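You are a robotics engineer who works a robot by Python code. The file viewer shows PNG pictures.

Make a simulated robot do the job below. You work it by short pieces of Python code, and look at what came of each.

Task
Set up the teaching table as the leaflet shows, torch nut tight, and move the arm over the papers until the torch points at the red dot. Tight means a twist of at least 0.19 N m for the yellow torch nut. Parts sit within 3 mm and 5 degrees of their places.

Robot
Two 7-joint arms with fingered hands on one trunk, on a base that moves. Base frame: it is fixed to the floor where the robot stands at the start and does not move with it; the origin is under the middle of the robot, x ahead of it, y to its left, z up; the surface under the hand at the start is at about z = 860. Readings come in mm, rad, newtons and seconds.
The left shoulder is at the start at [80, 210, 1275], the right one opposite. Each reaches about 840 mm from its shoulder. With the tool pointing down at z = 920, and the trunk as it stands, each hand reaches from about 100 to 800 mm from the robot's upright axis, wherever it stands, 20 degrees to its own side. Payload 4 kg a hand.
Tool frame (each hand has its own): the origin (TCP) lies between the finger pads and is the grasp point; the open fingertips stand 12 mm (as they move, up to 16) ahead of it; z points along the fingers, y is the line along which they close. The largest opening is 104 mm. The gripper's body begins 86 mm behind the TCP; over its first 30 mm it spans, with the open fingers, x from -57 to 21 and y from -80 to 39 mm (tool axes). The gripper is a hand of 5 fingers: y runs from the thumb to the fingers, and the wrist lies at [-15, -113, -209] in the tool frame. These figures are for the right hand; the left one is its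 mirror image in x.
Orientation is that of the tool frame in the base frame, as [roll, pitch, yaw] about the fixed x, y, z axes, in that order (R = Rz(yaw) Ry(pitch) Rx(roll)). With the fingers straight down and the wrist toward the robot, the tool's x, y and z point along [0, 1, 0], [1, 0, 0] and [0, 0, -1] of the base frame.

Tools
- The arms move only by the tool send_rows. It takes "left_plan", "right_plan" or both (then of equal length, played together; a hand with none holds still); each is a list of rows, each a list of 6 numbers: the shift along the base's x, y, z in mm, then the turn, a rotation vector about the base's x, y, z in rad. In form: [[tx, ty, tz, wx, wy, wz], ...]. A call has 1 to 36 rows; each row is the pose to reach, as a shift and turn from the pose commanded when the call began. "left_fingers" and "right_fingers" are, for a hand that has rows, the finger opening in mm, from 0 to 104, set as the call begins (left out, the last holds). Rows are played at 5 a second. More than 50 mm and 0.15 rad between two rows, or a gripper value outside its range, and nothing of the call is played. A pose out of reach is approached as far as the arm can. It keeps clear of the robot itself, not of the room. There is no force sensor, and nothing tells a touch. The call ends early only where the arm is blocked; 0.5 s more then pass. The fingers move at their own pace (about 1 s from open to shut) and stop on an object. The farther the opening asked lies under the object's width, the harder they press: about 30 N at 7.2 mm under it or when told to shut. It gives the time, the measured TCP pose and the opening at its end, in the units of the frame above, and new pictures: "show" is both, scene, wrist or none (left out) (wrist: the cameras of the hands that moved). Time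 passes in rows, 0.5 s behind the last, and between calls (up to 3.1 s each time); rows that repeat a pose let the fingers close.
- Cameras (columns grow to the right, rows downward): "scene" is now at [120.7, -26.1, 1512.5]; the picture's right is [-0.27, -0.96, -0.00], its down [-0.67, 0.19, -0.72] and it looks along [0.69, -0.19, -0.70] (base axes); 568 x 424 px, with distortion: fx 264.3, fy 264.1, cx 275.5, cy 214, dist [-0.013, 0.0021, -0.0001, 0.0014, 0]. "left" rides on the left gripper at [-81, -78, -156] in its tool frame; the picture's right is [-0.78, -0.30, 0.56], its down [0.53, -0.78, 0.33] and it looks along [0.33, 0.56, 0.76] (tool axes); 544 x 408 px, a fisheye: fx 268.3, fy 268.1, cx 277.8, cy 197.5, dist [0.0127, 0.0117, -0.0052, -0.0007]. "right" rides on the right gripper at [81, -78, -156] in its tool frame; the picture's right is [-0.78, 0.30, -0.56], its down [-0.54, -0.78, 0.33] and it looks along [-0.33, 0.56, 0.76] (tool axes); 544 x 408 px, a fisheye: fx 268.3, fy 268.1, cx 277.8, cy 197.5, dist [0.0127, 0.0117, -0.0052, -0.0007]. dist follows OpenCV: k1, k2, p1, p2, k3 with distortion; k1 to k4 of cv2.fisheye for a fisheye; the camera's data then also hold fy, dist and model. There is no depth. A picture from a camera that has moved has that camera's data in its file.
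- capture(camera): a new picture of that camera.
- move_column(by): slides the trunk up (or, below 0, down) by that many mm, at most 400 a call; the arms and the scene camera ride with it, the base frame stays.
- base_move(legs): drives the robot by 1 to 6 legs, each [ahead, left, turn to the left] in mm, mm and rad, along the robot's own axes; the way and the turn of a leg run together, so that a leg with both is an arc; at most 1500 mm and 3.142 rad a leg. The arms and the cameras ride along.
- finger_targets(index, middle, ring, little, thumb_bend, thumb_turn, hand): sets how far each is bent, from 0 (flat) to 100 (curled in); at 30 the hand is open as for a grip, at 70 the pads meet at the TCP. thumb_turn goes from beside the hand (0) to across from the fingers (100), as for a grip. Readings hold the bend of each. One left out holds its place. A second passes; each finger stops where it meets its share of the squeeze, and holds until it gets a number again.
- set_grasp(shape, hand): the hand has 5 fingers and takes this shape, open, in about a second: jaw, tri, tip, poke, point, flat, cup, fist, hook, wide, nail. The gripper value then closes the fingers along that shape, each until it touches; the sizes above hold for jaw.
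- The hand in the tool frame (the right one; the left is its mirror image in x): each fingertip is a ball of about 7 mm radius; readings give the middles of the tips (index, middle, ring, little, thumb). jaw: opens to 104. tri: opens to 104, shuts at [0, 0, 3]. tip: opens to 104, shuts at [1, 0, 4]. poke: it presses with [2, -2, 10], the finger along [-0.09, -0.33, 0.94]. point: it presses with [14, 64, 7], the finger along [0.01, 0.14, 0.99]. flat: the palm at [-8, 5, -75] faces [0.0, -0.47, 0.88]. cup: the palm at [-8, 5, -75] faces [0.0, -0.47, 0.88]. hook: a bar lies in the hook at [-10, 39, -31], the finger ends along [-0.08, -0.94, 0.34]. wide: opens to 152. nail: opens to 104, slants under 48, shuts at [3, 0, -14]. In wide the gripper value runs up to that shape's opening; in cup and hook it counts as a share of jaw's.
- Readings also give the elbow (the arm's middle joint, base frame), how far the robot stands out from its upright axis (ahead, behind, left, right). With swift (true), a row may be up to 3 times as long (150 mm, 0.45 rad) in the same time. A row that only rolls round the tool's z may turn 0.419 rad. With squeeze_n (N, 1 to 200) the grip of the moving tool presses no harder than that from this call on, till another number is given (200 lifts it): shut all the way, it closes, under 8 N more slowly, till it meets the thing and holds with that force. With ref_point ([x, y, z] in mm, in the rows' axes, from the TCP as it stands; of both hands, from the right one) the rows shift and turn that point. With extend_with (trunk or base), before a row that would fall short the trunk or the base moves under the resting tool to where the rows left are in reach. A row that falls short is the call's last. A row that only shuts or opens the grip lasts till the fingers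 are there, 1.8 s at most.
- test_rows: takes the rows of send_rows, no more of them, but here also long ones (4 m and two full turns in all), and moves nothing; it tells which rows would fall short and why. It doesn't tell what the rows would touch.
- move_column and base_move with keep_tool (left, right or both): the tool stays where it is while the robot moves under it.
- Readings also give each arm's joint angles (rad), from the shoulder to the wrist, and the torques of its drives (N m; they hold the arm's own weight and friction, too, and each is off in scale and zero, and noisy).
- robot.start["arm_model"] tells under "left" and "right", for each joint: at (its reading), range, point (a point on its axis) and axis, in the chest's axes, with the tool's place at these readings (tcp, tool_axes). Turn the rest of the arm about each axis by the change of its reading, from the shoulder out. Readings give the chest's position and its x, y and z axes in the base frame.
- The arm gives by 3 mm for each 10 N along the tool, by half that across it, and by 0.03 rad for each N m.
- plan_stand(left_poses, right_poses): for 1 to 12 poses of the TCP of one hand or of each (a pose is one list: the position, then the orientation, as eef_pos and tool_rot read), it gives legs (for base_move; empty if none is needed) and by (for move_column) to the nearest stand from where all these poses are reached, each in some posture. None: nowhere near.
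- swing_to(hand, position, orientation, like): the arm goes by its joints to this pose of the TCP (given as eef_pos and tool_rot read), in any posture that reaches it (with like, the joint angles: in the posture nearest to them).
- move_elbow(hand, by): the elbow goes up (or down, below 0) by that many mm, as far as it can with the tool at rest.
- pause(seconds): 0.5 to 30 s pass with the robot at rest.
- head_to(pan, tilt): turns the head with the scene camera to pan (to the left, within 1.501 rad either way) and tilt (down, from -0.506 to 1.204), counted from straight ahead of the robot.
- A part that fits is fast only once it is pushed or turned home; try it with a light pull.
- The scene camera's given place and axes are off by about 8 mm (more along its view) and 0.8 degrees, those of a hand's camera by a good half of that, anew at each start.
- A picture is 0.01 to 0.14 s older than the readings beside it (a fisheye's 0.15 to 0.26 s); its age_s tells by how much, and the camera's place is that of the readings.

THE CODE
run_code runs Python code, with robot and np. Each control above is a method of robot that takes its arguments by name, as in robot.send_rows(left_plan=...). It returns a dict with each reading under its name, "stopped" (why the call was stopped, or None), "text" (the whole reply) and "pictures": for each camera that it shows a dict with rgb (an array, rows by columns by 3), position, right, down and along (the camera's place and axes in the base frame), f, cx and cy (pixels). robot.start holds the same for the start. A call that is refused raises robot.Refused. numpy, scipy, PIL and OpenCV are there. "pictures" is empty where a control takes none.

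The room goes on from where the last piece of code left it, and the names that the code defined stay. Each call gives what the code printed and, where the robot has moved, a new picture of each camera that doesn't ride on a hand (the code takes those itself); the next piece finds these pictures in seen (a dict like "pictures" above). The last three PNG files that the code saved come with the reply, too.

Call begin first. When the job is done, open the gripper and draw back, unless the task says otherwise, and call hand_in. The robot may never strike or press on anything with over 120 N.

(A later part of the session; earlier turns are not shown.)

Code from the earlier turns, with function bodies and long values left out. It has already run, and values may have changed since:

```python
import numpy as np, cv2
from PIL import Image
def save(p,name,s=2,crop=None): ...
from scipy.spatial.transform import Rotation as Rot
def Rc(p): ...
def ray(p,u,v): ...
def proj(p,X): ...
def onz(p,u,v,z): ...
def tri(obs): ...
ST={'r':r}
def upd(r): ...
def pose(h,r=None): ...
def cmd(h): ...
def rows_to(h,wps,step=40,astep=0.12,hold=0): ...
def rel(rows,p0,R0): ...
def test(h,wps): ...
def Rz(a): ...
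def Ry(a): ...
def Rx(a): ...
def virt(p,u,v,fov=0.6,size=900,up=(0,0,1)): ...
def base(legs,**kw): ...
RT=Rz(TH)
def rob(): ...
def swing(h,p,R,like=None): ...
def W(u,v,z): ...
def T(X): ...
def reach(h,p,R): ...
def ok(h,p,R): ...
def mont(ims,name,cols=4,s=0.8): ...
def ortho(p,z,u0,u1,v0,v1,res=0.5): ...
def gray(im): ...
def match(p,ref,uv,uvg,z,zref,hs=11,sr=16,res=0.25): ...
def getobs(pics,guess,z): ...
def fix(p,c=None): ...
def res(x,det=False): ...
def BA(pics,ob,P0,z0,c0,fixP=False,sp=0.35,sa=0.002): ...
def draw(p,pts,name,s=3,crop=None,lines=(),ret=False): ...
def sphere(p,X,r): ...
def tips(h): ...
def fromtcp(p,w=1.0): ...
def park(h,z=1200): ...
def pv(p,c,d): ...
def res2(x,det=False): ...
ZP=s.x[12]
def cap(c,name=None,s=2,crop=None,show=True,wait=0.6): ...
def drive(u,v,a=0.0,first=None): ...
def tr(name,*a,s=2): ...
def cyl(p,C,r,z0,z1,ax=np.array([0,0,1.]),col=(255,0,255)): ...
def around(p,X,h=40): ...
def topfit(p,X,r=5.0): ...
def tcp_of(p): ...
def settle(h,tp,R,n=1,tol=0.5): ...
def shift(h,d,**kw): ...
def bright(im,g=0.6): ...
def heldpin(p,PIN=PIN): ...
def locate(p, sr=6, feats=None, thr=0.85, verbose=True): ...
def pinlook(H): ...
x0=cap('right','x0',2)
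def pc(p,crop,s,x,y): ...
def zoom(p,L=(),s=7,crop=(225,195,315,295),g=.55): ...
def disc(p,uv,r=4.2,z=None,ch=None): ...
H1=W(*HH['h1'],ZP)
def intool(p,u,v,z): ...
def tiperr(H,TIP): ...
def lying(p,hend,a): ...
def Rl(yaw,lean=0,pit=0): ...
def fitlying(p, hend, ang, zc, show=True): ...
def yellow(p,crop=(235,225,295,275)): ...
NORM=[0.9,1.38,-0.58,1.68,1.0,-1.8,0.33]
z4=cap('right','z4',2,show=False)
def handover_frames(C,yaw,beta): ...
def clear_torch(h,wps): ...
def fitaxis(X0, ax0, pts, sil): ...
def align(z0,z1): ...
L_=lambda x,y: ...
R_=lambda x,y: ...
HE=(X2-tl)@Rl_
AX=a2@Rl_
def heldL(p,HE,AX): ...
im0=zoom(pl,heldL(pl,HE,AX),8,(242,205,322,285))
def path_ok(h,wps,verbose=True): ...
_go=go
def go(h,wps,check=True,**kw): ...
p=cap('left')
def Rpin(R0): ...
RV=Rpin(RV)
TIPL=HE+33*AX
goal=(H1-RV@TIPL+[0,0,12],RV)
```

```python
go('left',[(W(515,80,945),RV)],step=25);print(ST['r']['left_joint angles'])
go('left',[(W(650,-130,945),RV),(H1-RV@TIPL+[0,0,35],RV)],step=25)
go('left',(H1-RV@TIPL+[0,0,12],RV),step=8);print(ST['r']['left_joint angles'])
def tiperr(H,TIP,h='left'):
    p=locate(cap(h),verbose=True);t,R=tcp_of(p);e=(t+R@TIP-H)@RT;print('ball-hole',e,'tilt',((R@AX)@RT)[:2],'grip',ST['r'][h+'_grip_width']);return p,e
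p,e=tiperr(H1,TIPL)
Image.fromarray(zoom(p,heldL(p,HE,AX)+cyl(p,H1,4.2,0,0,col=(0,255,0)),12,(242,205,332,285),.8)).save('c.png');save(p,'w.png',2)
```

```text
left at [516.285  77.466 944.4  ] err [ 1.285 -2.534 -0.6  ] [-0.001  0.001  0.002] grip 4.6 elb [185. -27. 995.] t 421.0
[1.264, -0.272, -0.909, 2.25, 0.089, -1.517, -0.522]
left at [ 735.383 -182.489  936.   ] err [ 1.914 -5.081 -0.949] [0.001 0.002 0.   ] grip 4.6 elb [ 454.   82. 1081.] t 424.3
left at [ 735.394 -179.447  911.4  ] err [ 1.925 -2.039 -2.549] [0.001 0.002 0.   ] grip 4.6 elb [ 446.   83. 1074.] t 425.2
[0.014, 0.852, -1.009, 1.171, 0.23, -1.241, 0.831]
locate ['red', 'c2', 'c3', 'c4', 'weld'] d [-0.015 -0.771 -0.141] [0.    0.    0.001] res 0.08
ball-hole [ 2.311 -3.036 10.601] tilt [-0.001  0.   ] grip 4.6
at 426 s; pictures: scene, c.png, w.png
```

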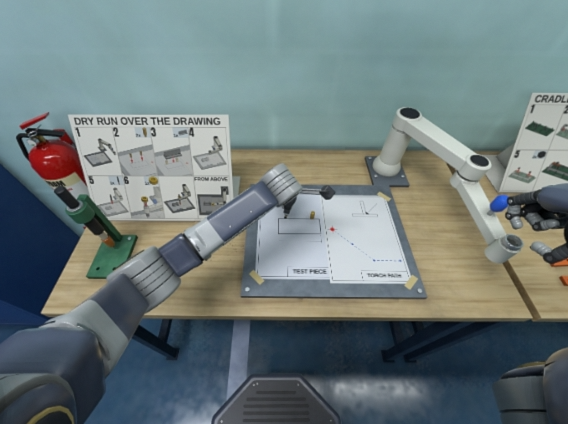

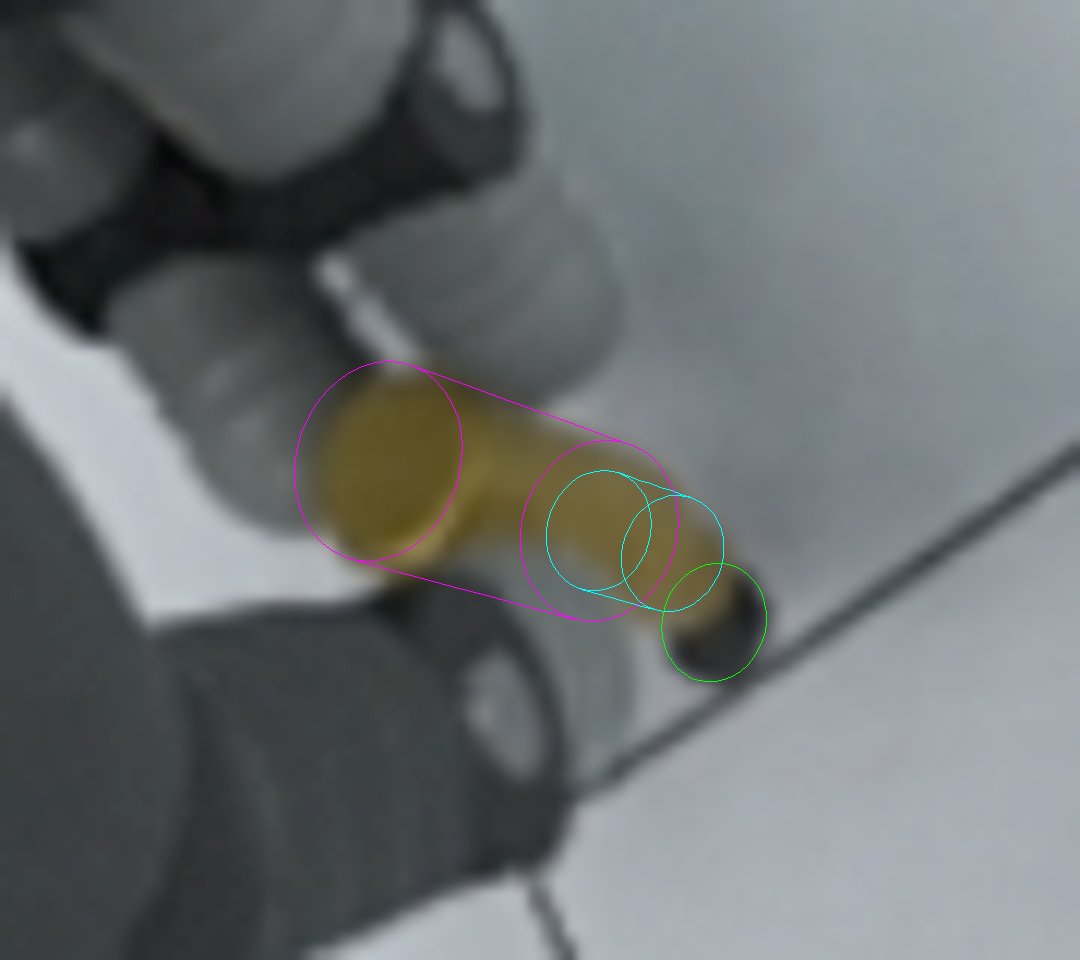

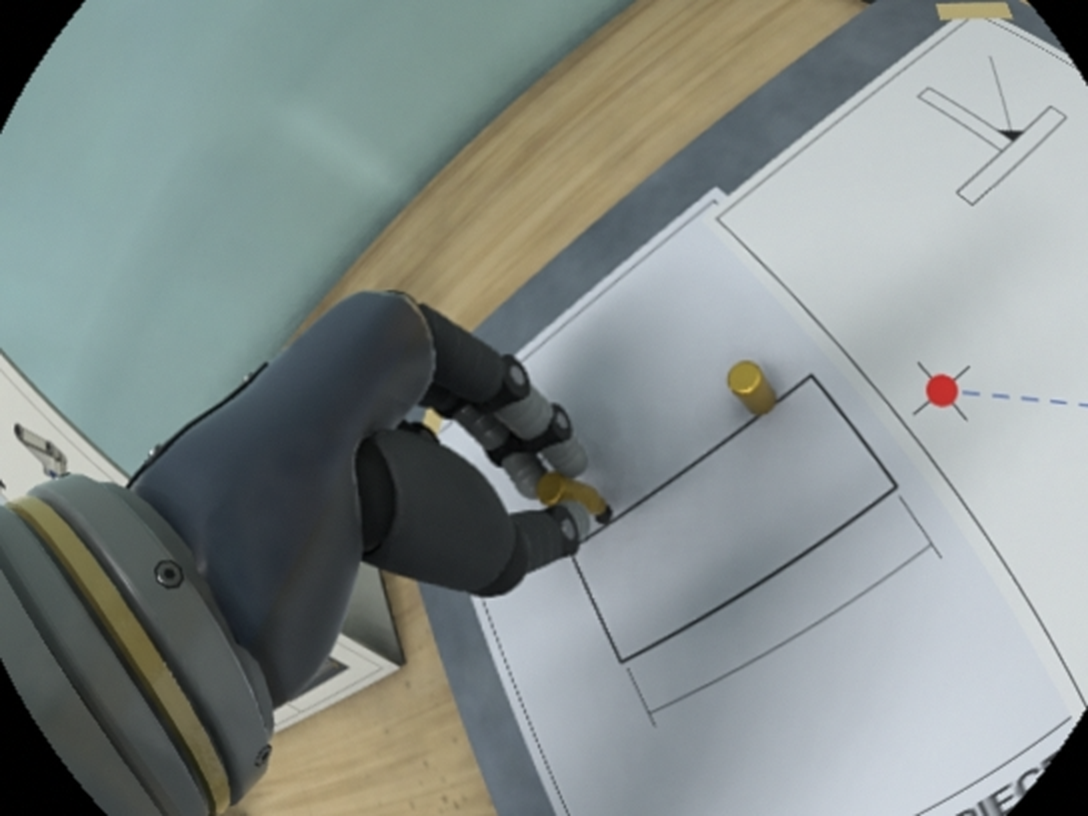

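```python
TIPL=intool(p,242+673/12-.5,205+570/12-.5,30.5);HE=intool(p,242+392/12-.5,205+480/12-.5,-2.5);print(TIPL,HE)
AX=(TIPL-HE)/np.linalg.norm(TIPL-HE)
p,e=tiperr(H1,TIPL);ps=[]
for zt in (8,6.5,5.5):
    shift('left',[-e[0]*.9,-e[1]*.9,min(0,zt-e[2])],quiet=True,hold=1)
    p,e=tiperr(H1,TIPL);ps.append(p)
mont([zoom(q,heldL(q,HE,AX)+cyl(q,H1,4.2,0,0,col=(0,255,0)),7,(242,205,322,285),.8) for q in ps],'m.png',3,1)
```

```text
[-0.305 -1.104 30.5  ] [-0.001 -1.142 -2.5  ]
locate ['red', 'c2', 'c3', 'c4', 'weld', 't1'] d [-0.026 -0.784 -0.126] [ 0.    -0.     0.001] res 0.08
ball-hole [ 0.335 -3.36  10.631] tilt [-0.01   0.002] grip 4.6
locate ['red', 'c2', 'c3', 'c4', 'weld'] d [0.178 0.028 0.48 ] [-0.     0.     0.001] res 0.12
ball-hole [-0.198 -0.772  7.442] tilt [-0.011  0.002] grip 4.6
locate ['red', 'c2', 'c3', 'c4', 'weld', 't1'] d [-0.259 -0.09  -0.36 ] [0.001 0.    0.001] res 0.13
ball-hole [-0.144  0.247  6.783] tilt [-0.01   0.002] grip 4.6
locate ['red', 'c2', 'c3', 'c4', 'weld', 't1'] d [ 0.682 -0.529 -0.319] [0.001 0.    0.001] res 0.12
ball-hole [-0.135  0.271  5.903] tilt [-0.01   0.002] grip 4.6
at 430 s; pictures: scene, m.png
```

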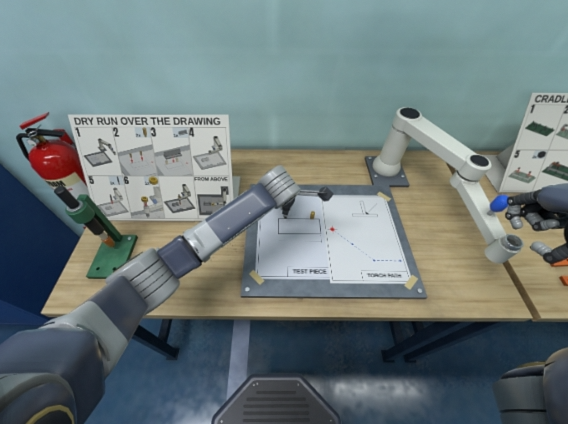

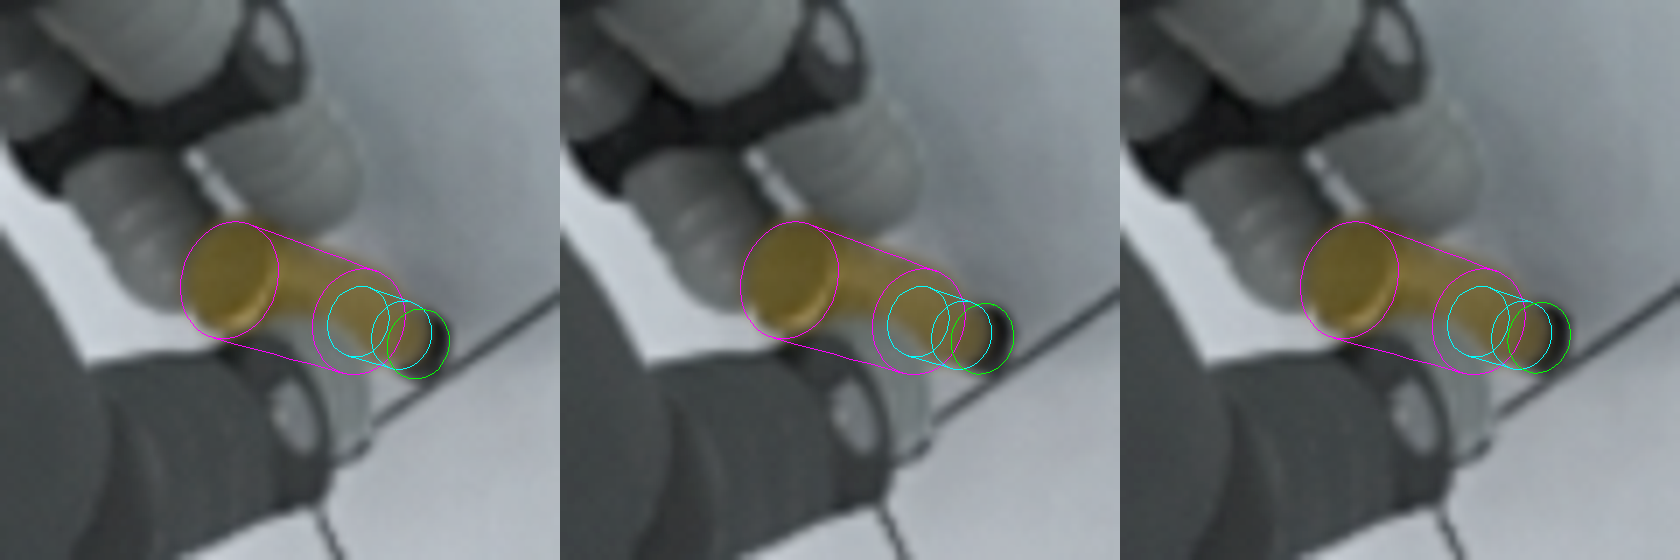

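```python
ps=[]
for dz in (3.5,3,3):
    shift('left',[0,0,-dz],step=1.5,quiet=True)
    p,e=tiperr(H1,TIPL);ps.append(p)
mont([zoom(q,heldL(q,HE,AX)+cyl(q,H1,4.2,0,0,col=(0,255,0)),7,(242,205,322,285),.8) for q in ps],'m.png',3,1)
```

```text
locate ['red', 'c2', 'c3', 'c4', 'weld'] d [-0.519 -0.486 -0.249] [0.    0.    0.001] res 0.13
ball-hole [-0.654  0.009  2.995] tilt [-0.009  0.002] grip 4.6
locate ['red', 'c2', 'c3', 'c4', 'weld'] d [-0.494 -0.161  0.347] [-0.  0.  0.] res 0.11
ball-hole [-0.572 -0.128 -0.003] tilt [-0.011  0.002] grip 4.6
locate ['red', 'c2', 'c3', 'c4', 'weld', 't1'] d [ 0.898 -0.232  0.217] [0. 0. 0.] res 0.12
ball-hole [-0.57  -0.272 -3.119] tilt [-0.01   0.002] grip 4.6
at 434 s; pictures: scene, m.png
```

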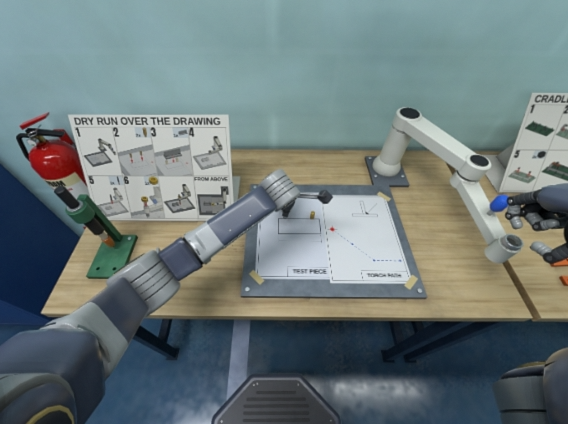

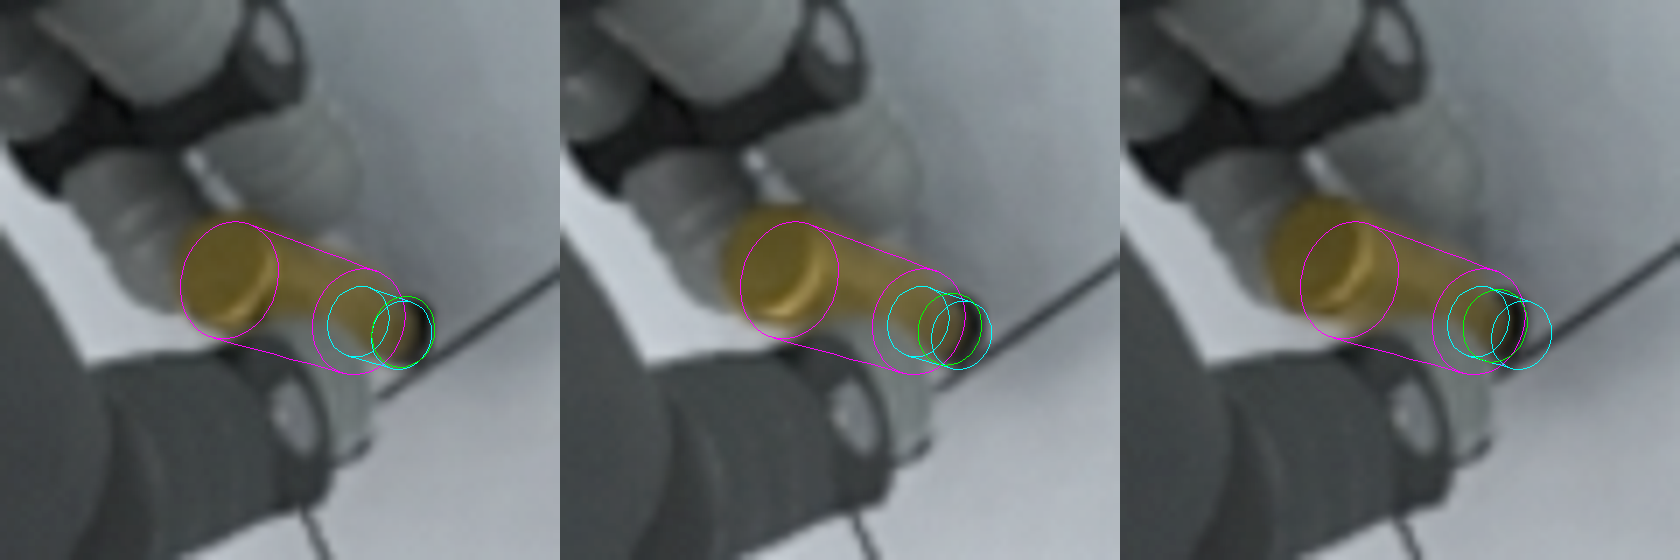

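```python
Image.fromarray(bright(draw(p,[],'',20,(255,225,315,270),ret=True),.7)).save('c.png')
Image.fromarray(bright(draw(p,[],'',20,(255,225,315,270),cyl(p,H1,6,11.7,37)+cyl(p,H1,3.95,1.5,11.7,col=(0,255,255))+cyl(p,H1,4.2,0,0,col=(0,255,0)),ret=True),.7)).save('c2.png')
Image.fromarray(draw(z4,[],'',20,around(z4,W(515,226,866),28),ret=True)).save('c3.png')
```

```text
at 434 s; pictures: c.png, c2.png, c3.png
```

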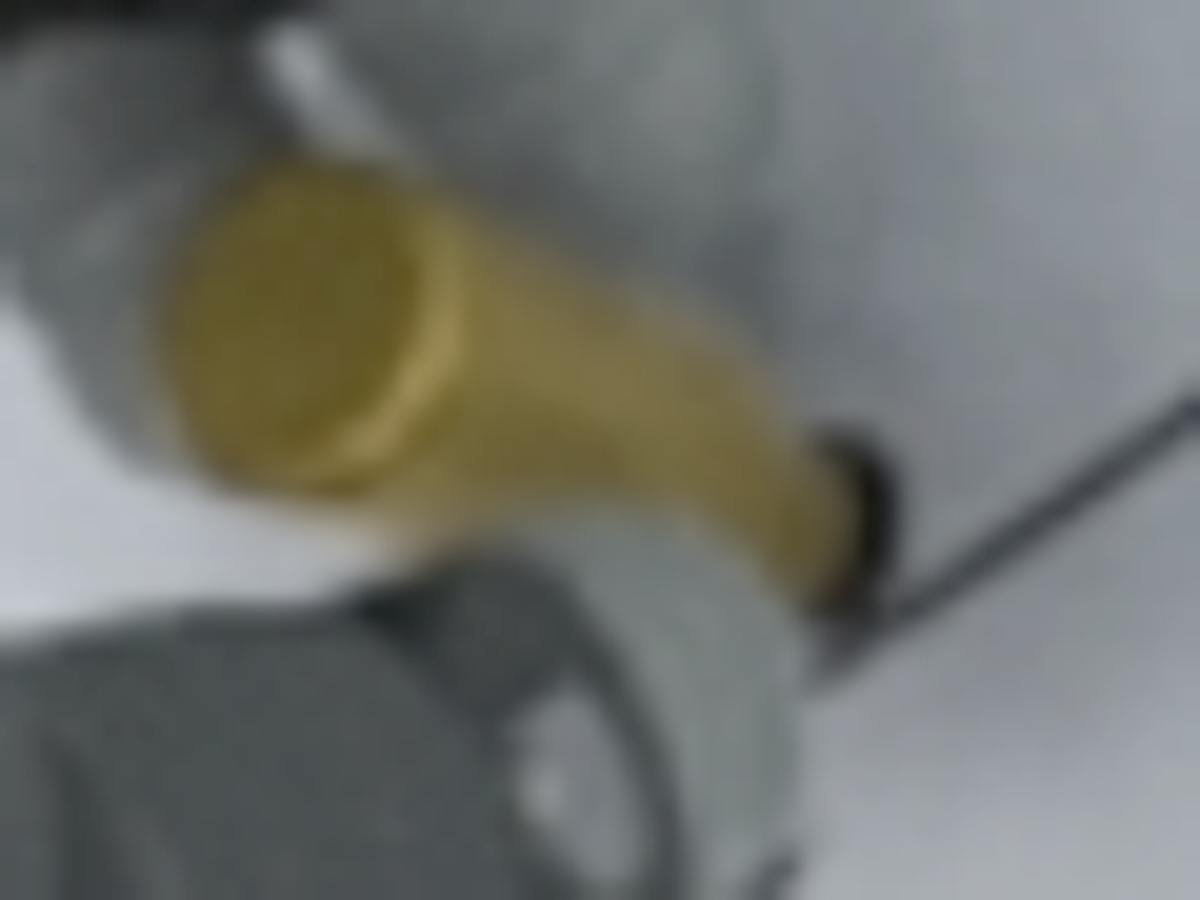

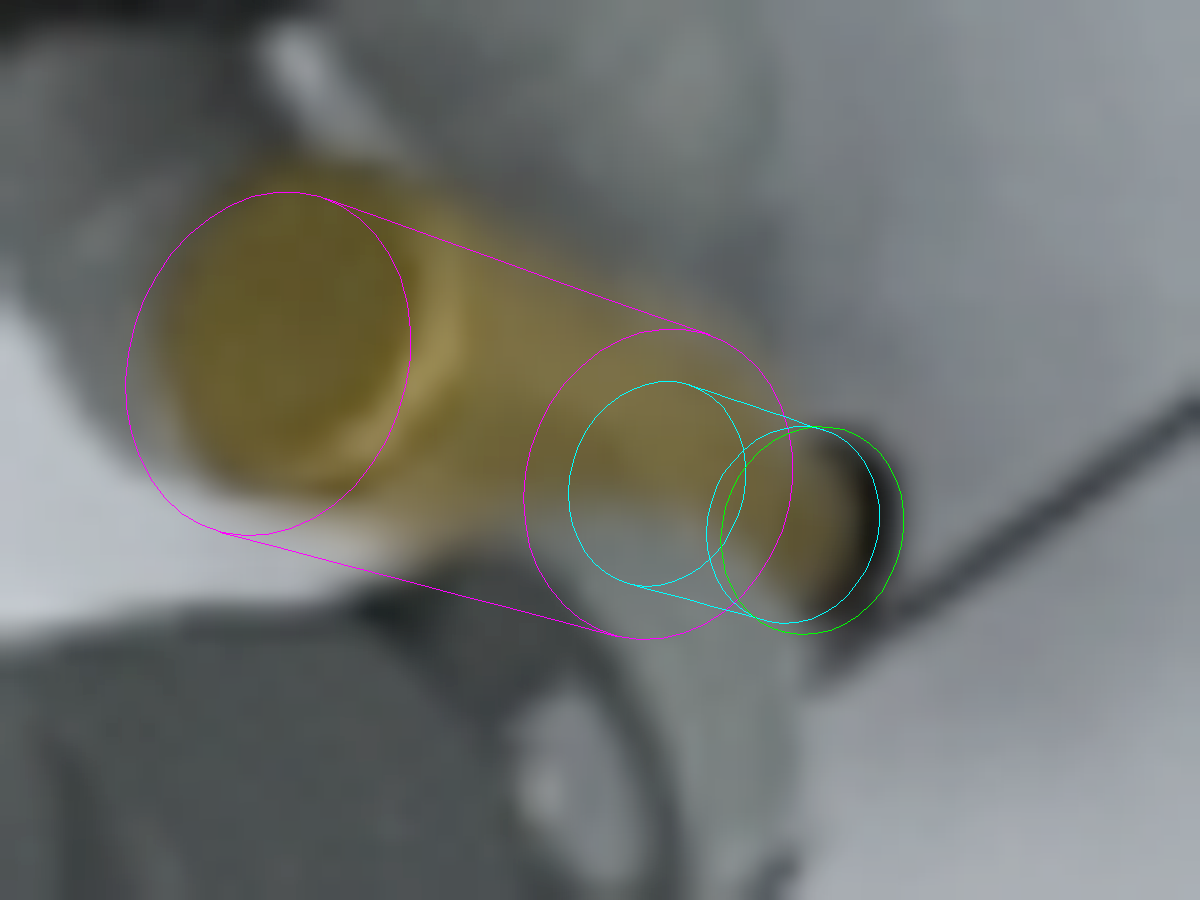

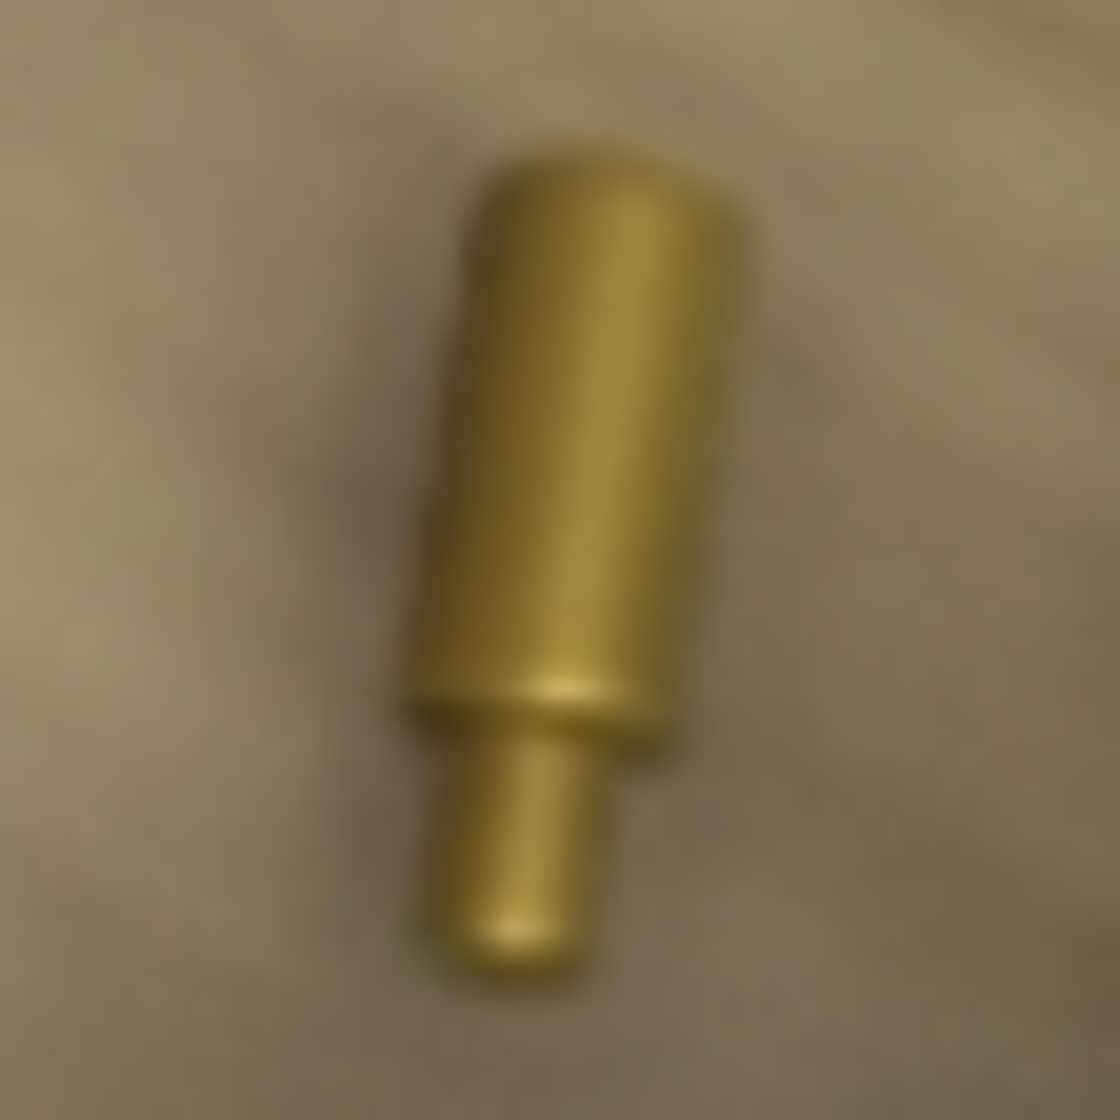

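```python
d=(onz(p,255+830/20,225+525/20,ZP)-onz(p,255+805/20,225+528/20,ZP))@RT;print(d)
t0,R0=tcp_of(p);e0=e.copy()
def view(q): return bright(draw(q,[],'',10,(255,220,315,270),cyl(q,H1,4.2,0,0,col=(0,255,0)),ret=True),.7)
ps=[p]
shift('left',[0,0,3],step=1.5,quiet=True);q,e=tiperr(H1,TIPL);ps.append(q)
goalxy=e0[:2]+d[:2]
for i in range(2):
    dd=goalxy-e[:2]
    if np.linalg.norm(dd)<0.25: break
    shift('left',[*dd,0],quiet=True,hold=1);q,e=tiperr(H1,TIPL)
print('goal',goalxy);ps.append(q)
mont([view(q) for q in ps],'m.png',3,1)
```

```text
[-0.53  -1.013  0.   ]
locate ['red', 'c2', 'c3', 'c4', 'weld', 't1'] d [ 0.672 -0.457  0.175] [0. 0. 0.] res 0.1
ball-hole [-0.748 -0.057 -0.375] tilt [-0.01   0.002] grip 4.5
locate ['red', 'c2', 'c3', 'c4', 'weld'] d [ 0.388 -0.251 -0.386] [0. 0. 0.] res 0.13
ball-hole [-0.744 -1.048 -0.983] tilt [-0.01   0.002] grip 4.5
locate ['red', 'c2', 'c3', 'c4', 'weld'] d [ 0.417 -0.219 -0.39 ] [0. 0. 0.] res 0.11
ball-hole [-0.78  -1.052 -1.039] tilt [-0.01   0.002] grip 4.5
goal [-1.1   -1.285]
at 437 s; pictures: scene, m.png
```

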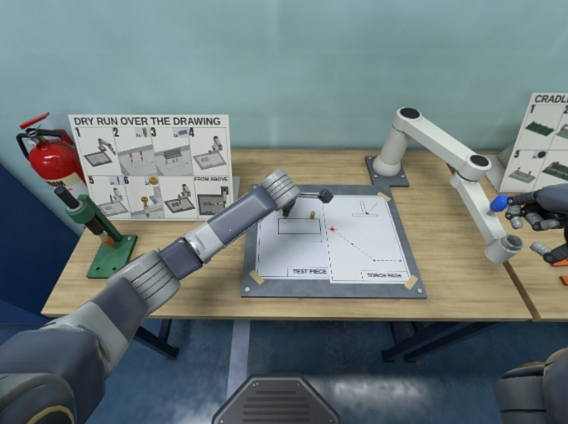

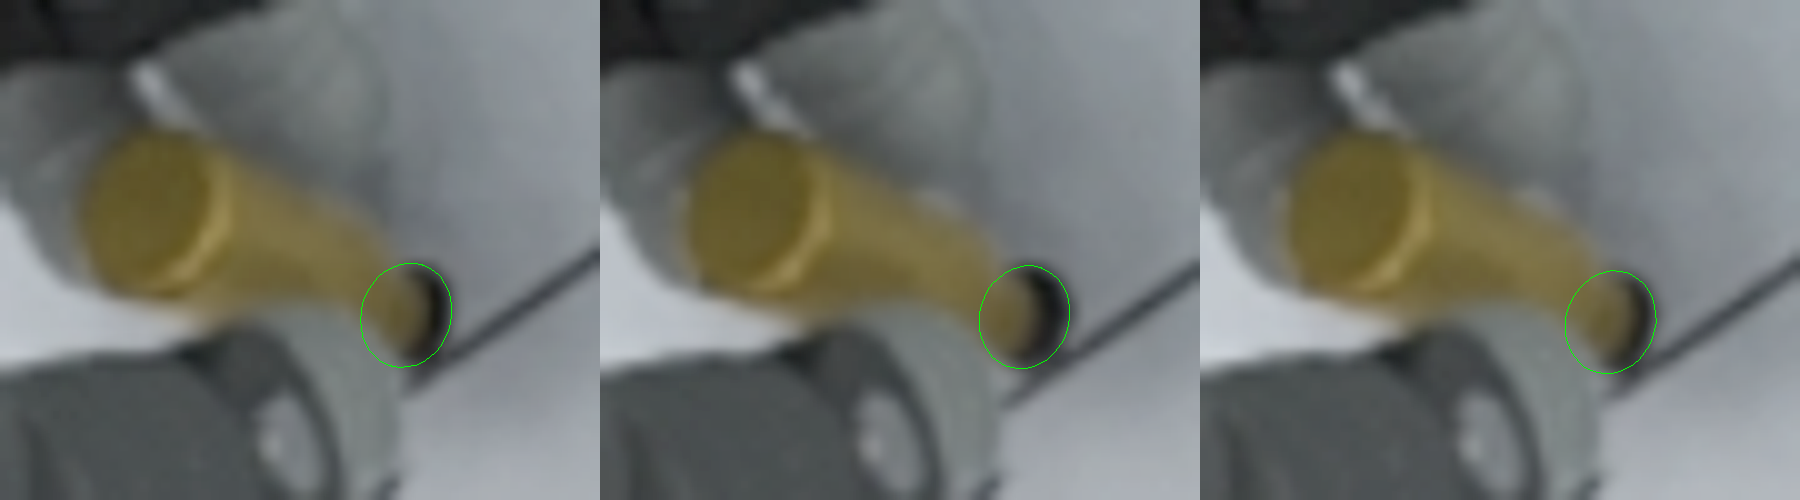

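```python
ps=[q]
for dz in (2.2,2.3):
    shift('left',[0,0,-dz],step=1.2,quiet=True);q,e=tiperr(H1,TIPL);ps.append(q)
def view(q): return bright(draw(q,[],'',10,(255,220,315,270),cyl(q,H1,4.2,0,0,col=(0,255,0))+[np.array([q['position']+100*ray(q,u,v) for u,v in((263,225),(263,260))])],ret=True),.7)
mont([view(q) for q in ps],'m.png',3,1)
```

```text
locate ['red', 'c2', 'c3', 'c4', 'weld', 't1'] d [ 0.236 -0.23  -0.987] [ 0.    -0.     0.001] res 0.15
ball-hole [-1.752 -2.044 -2.836] tilt [-0.01   0.002] grip 4.5
locate ['red', 'c2', 'c3', 'c4', 'weld', 't1'] d [ 0.159 -0.2   -0.87 ] [ 0.    -0.     0.001] res 0.14
ball-hole [-1.696 -1.479 -5.18 ] tilt [-0.01   0.003] grip 4.5
at 440 s; pictures: scene, m.png
```

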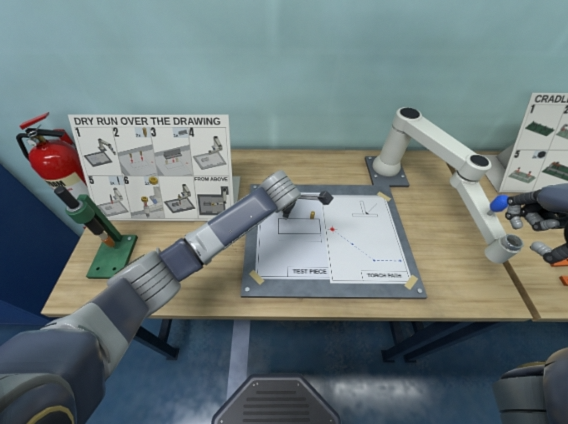

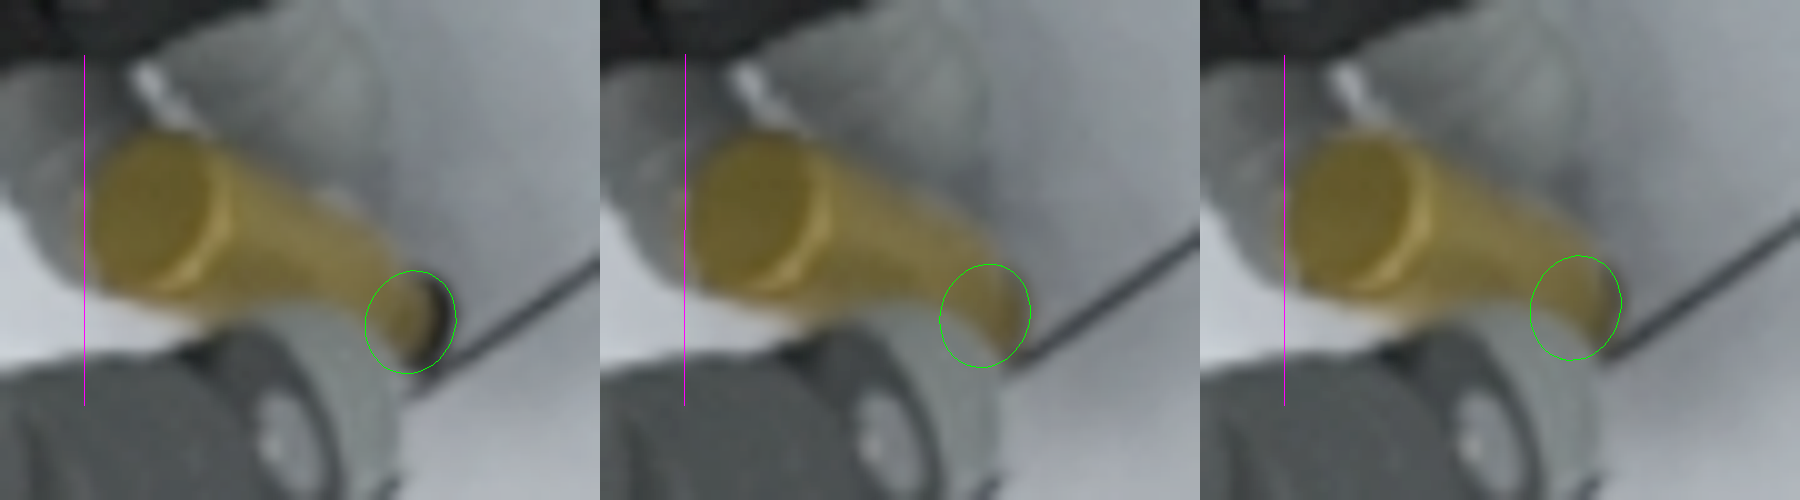

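```python
ps=[]
for dz in (3,3,2.5):
    shift('left',[0.15,0,-dz],step=1.5,quiet=True);q,e=tiperr(H1,TIPL);ps.append(q)
mont([view(q) for q in ps],'m.png',3,1)
Image.fromarray(zoom(q,cyl(q,H1,6,0,25.3),10,(242,205,322,285),.8)).save('c.png')
```

```text
locate ['red', 'c2', 'c3', 'c4', 'weld'] d [-0.055 -0.114  0.48 ] [0. 0. 0.] res 0.12
ball-hole [-0.587 -1.344 -8.291] tilt [-0.011  0.002] grip 4.5
locate ['red', 'c2', 'c3', 'c4', 'weld', 't1'] d [-0.506 -0.648 -0.255] [0. 0. 0.] res 0.11
ball-hole [ -0.708  -1.285 -10.772] tilt [-0.011  0.002] grip 4.5
locate ['red', 'c2', 'c3', 'c4', 'weld', 't1'] d [ 0.183 -0.362 -0.069] [ 0.    -0.     0.001] res 0.13
ball-hole [ -0.672  -1.608 -12.85 ] tilt [-0.01   0.002] grip 4.5
at 444 s; pictures: scene, m.png, c.png
```

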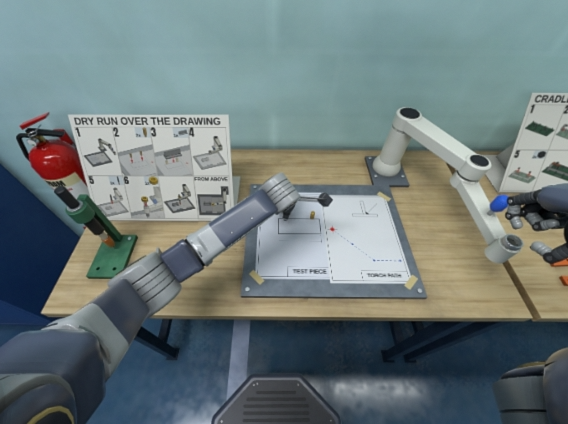

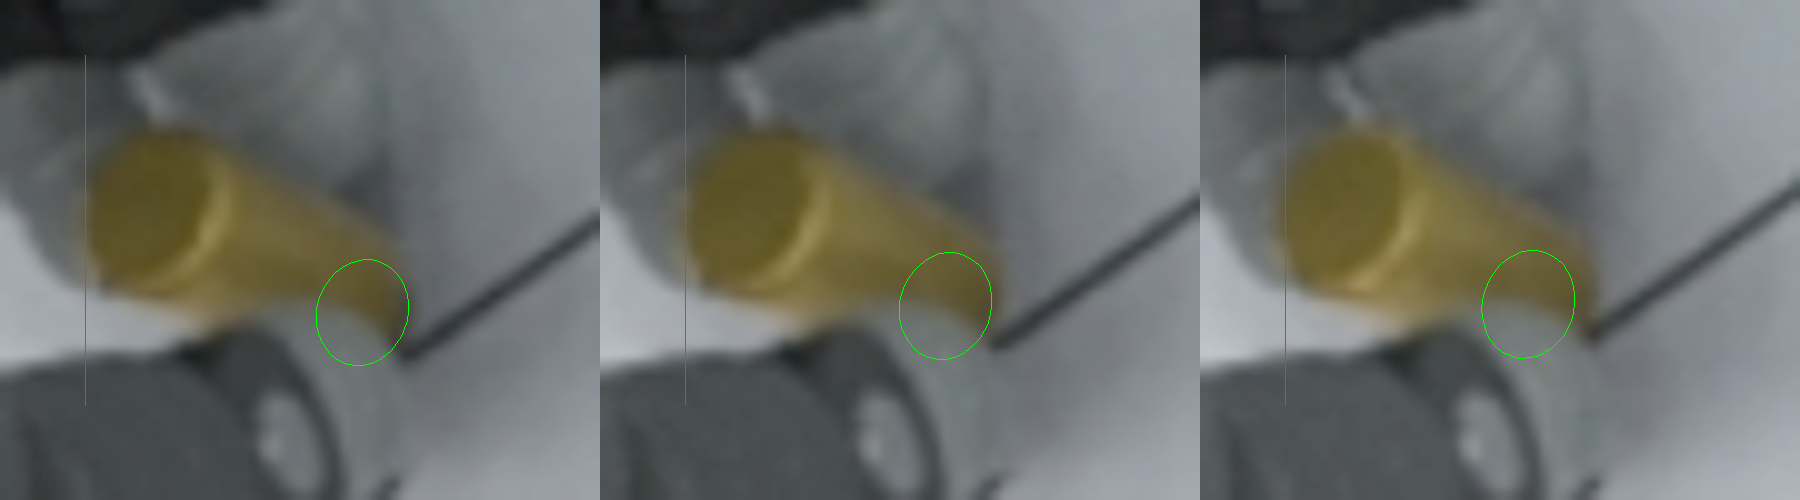

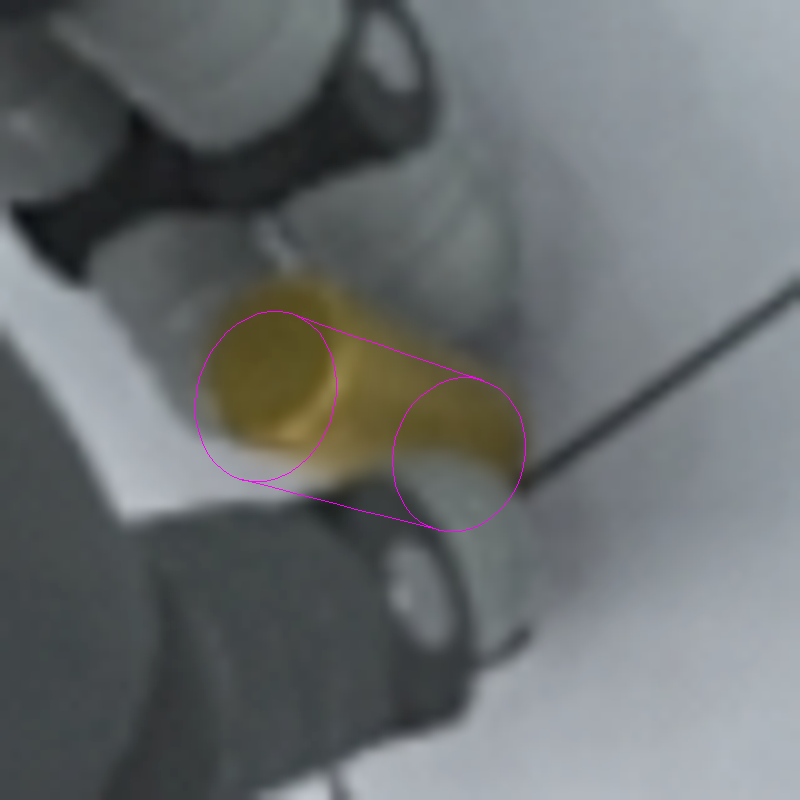

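```python
d=(H1+[0,0,25.3]-onz(q,242+282/10-.5,205+362/10-.5,ZP+25.3))@RT;print(d)
shift('left',[d[0]*.8,d[1]*.8,-0.5],hold=2)
q1=locate(cap('left'))
go('left',(None,None),fing=28,hold=5)
q2=locate(cap('left'))
shift('left',[0,0,35],step=10)
q3=locate(cap('left'))
mont([zoom(q,cyl(q,H1,6,0,25.3),7,around(q,H1+[0,0,12],40),.8) for q in(q1,q2,q3)],'m.png',3,1)
```

```text
[-1.338  2.322  0.   ]
left at [ 733.959 -176.565  887.8  ] err [ 1.811 -3.046 -1.293] [-0.001  0.001  0.   ] grip 4.5 elb [ 434.   84. 1065.] t 444.5
locate ['red', 'c2', 'c3', 'c4', 'weld'] d [-0.548 -0.51   0.511] [-0.     0.     0.001] res 0.17
left at [ 734.108 -176.286  887.6  ] err [ 1.96  -2.767 -1.493] [-0.001  0.001  0.   ] grip 25.3 elb [ 434.   84. 1065.] t 447.5
locate ['red', 'c2', 'c3', 'c4', 'weld'] d [-0.593 -0.505  0.511] [-0.     0.     0.001] res 0.16
left at [ 731.939 -175.916  924.2  ] err [-0.208 -2.397  0.107] [-0.001  0.001  0.002] grip 25.3 elb [ 444.   89. 1078.] t 449.4
locate ['red', 'c2', 'c3', 'c4', 'weld', 't1'] d [ 0.32   0.701 -0.23 ] [0. 0. 0.] res 0.09
at 450 s; pictures: scene, m.png
```

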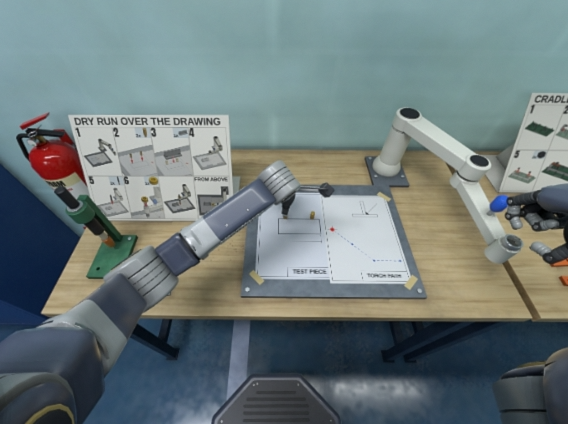

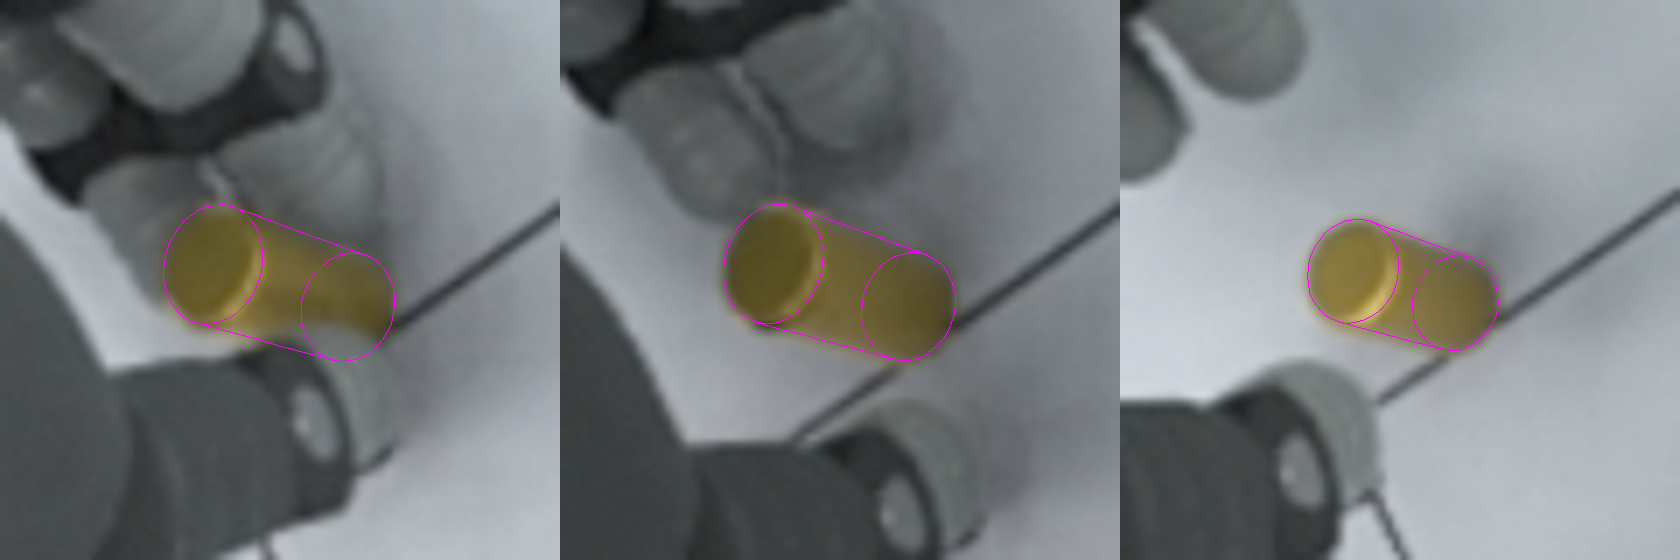

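```python
go('left',[(W(700,-170,980),Rl(-0.1)),(W(560,0,1000),Rl(-0.1))])
drive(110,30)
go('left',[(W(540,200,990),Rl(-0.3))])
t0_=cap('left','t0',2)
go('left',[(W(500,230,950),Rl(-0.9,-0.1))])
t1_=cap('left','t1',2)
print(ST['r']['left_joint angles'])
ims=[ortho(q,865.5,470,650,90,220,0.2)[0] for q in (t0_,t1_,x0)]
mont(ims,'m.png',3,1)
```

```text
left at [560.538  -4.444 998.8  ] err [ 0.538 -4.444 -1.2  ] [ 0.003 -0.001  0.001] grip 25.3 elb [ 278.  160. 1002.] t 452.0
base [198.0, -505.9, 0.178] out [474.0, 270.0, 374.0, 535.0] t 454.1
T [109.842  27.213   0.   ]
left at [539.396 200.431 990.2  ] err [-0.604  0.431  0.2  ] [-0.001 -0.004  0.   ] grip 25.3 elb [ 224.  348. 1003.] t 455.0
left at [500.291 231.653 949.2  ] err [ 0.291  1.653 -0.8  ] [-0.002 -0.004 -0.002] grip 25.3 elb [175. 333. 998.] t 457.2
[1.534, 0.333, -1.4, 2.054, 0.796, -1.562, -0.785]
at 458 s; pictures: scene, t0.png, t1.png, m.png
```

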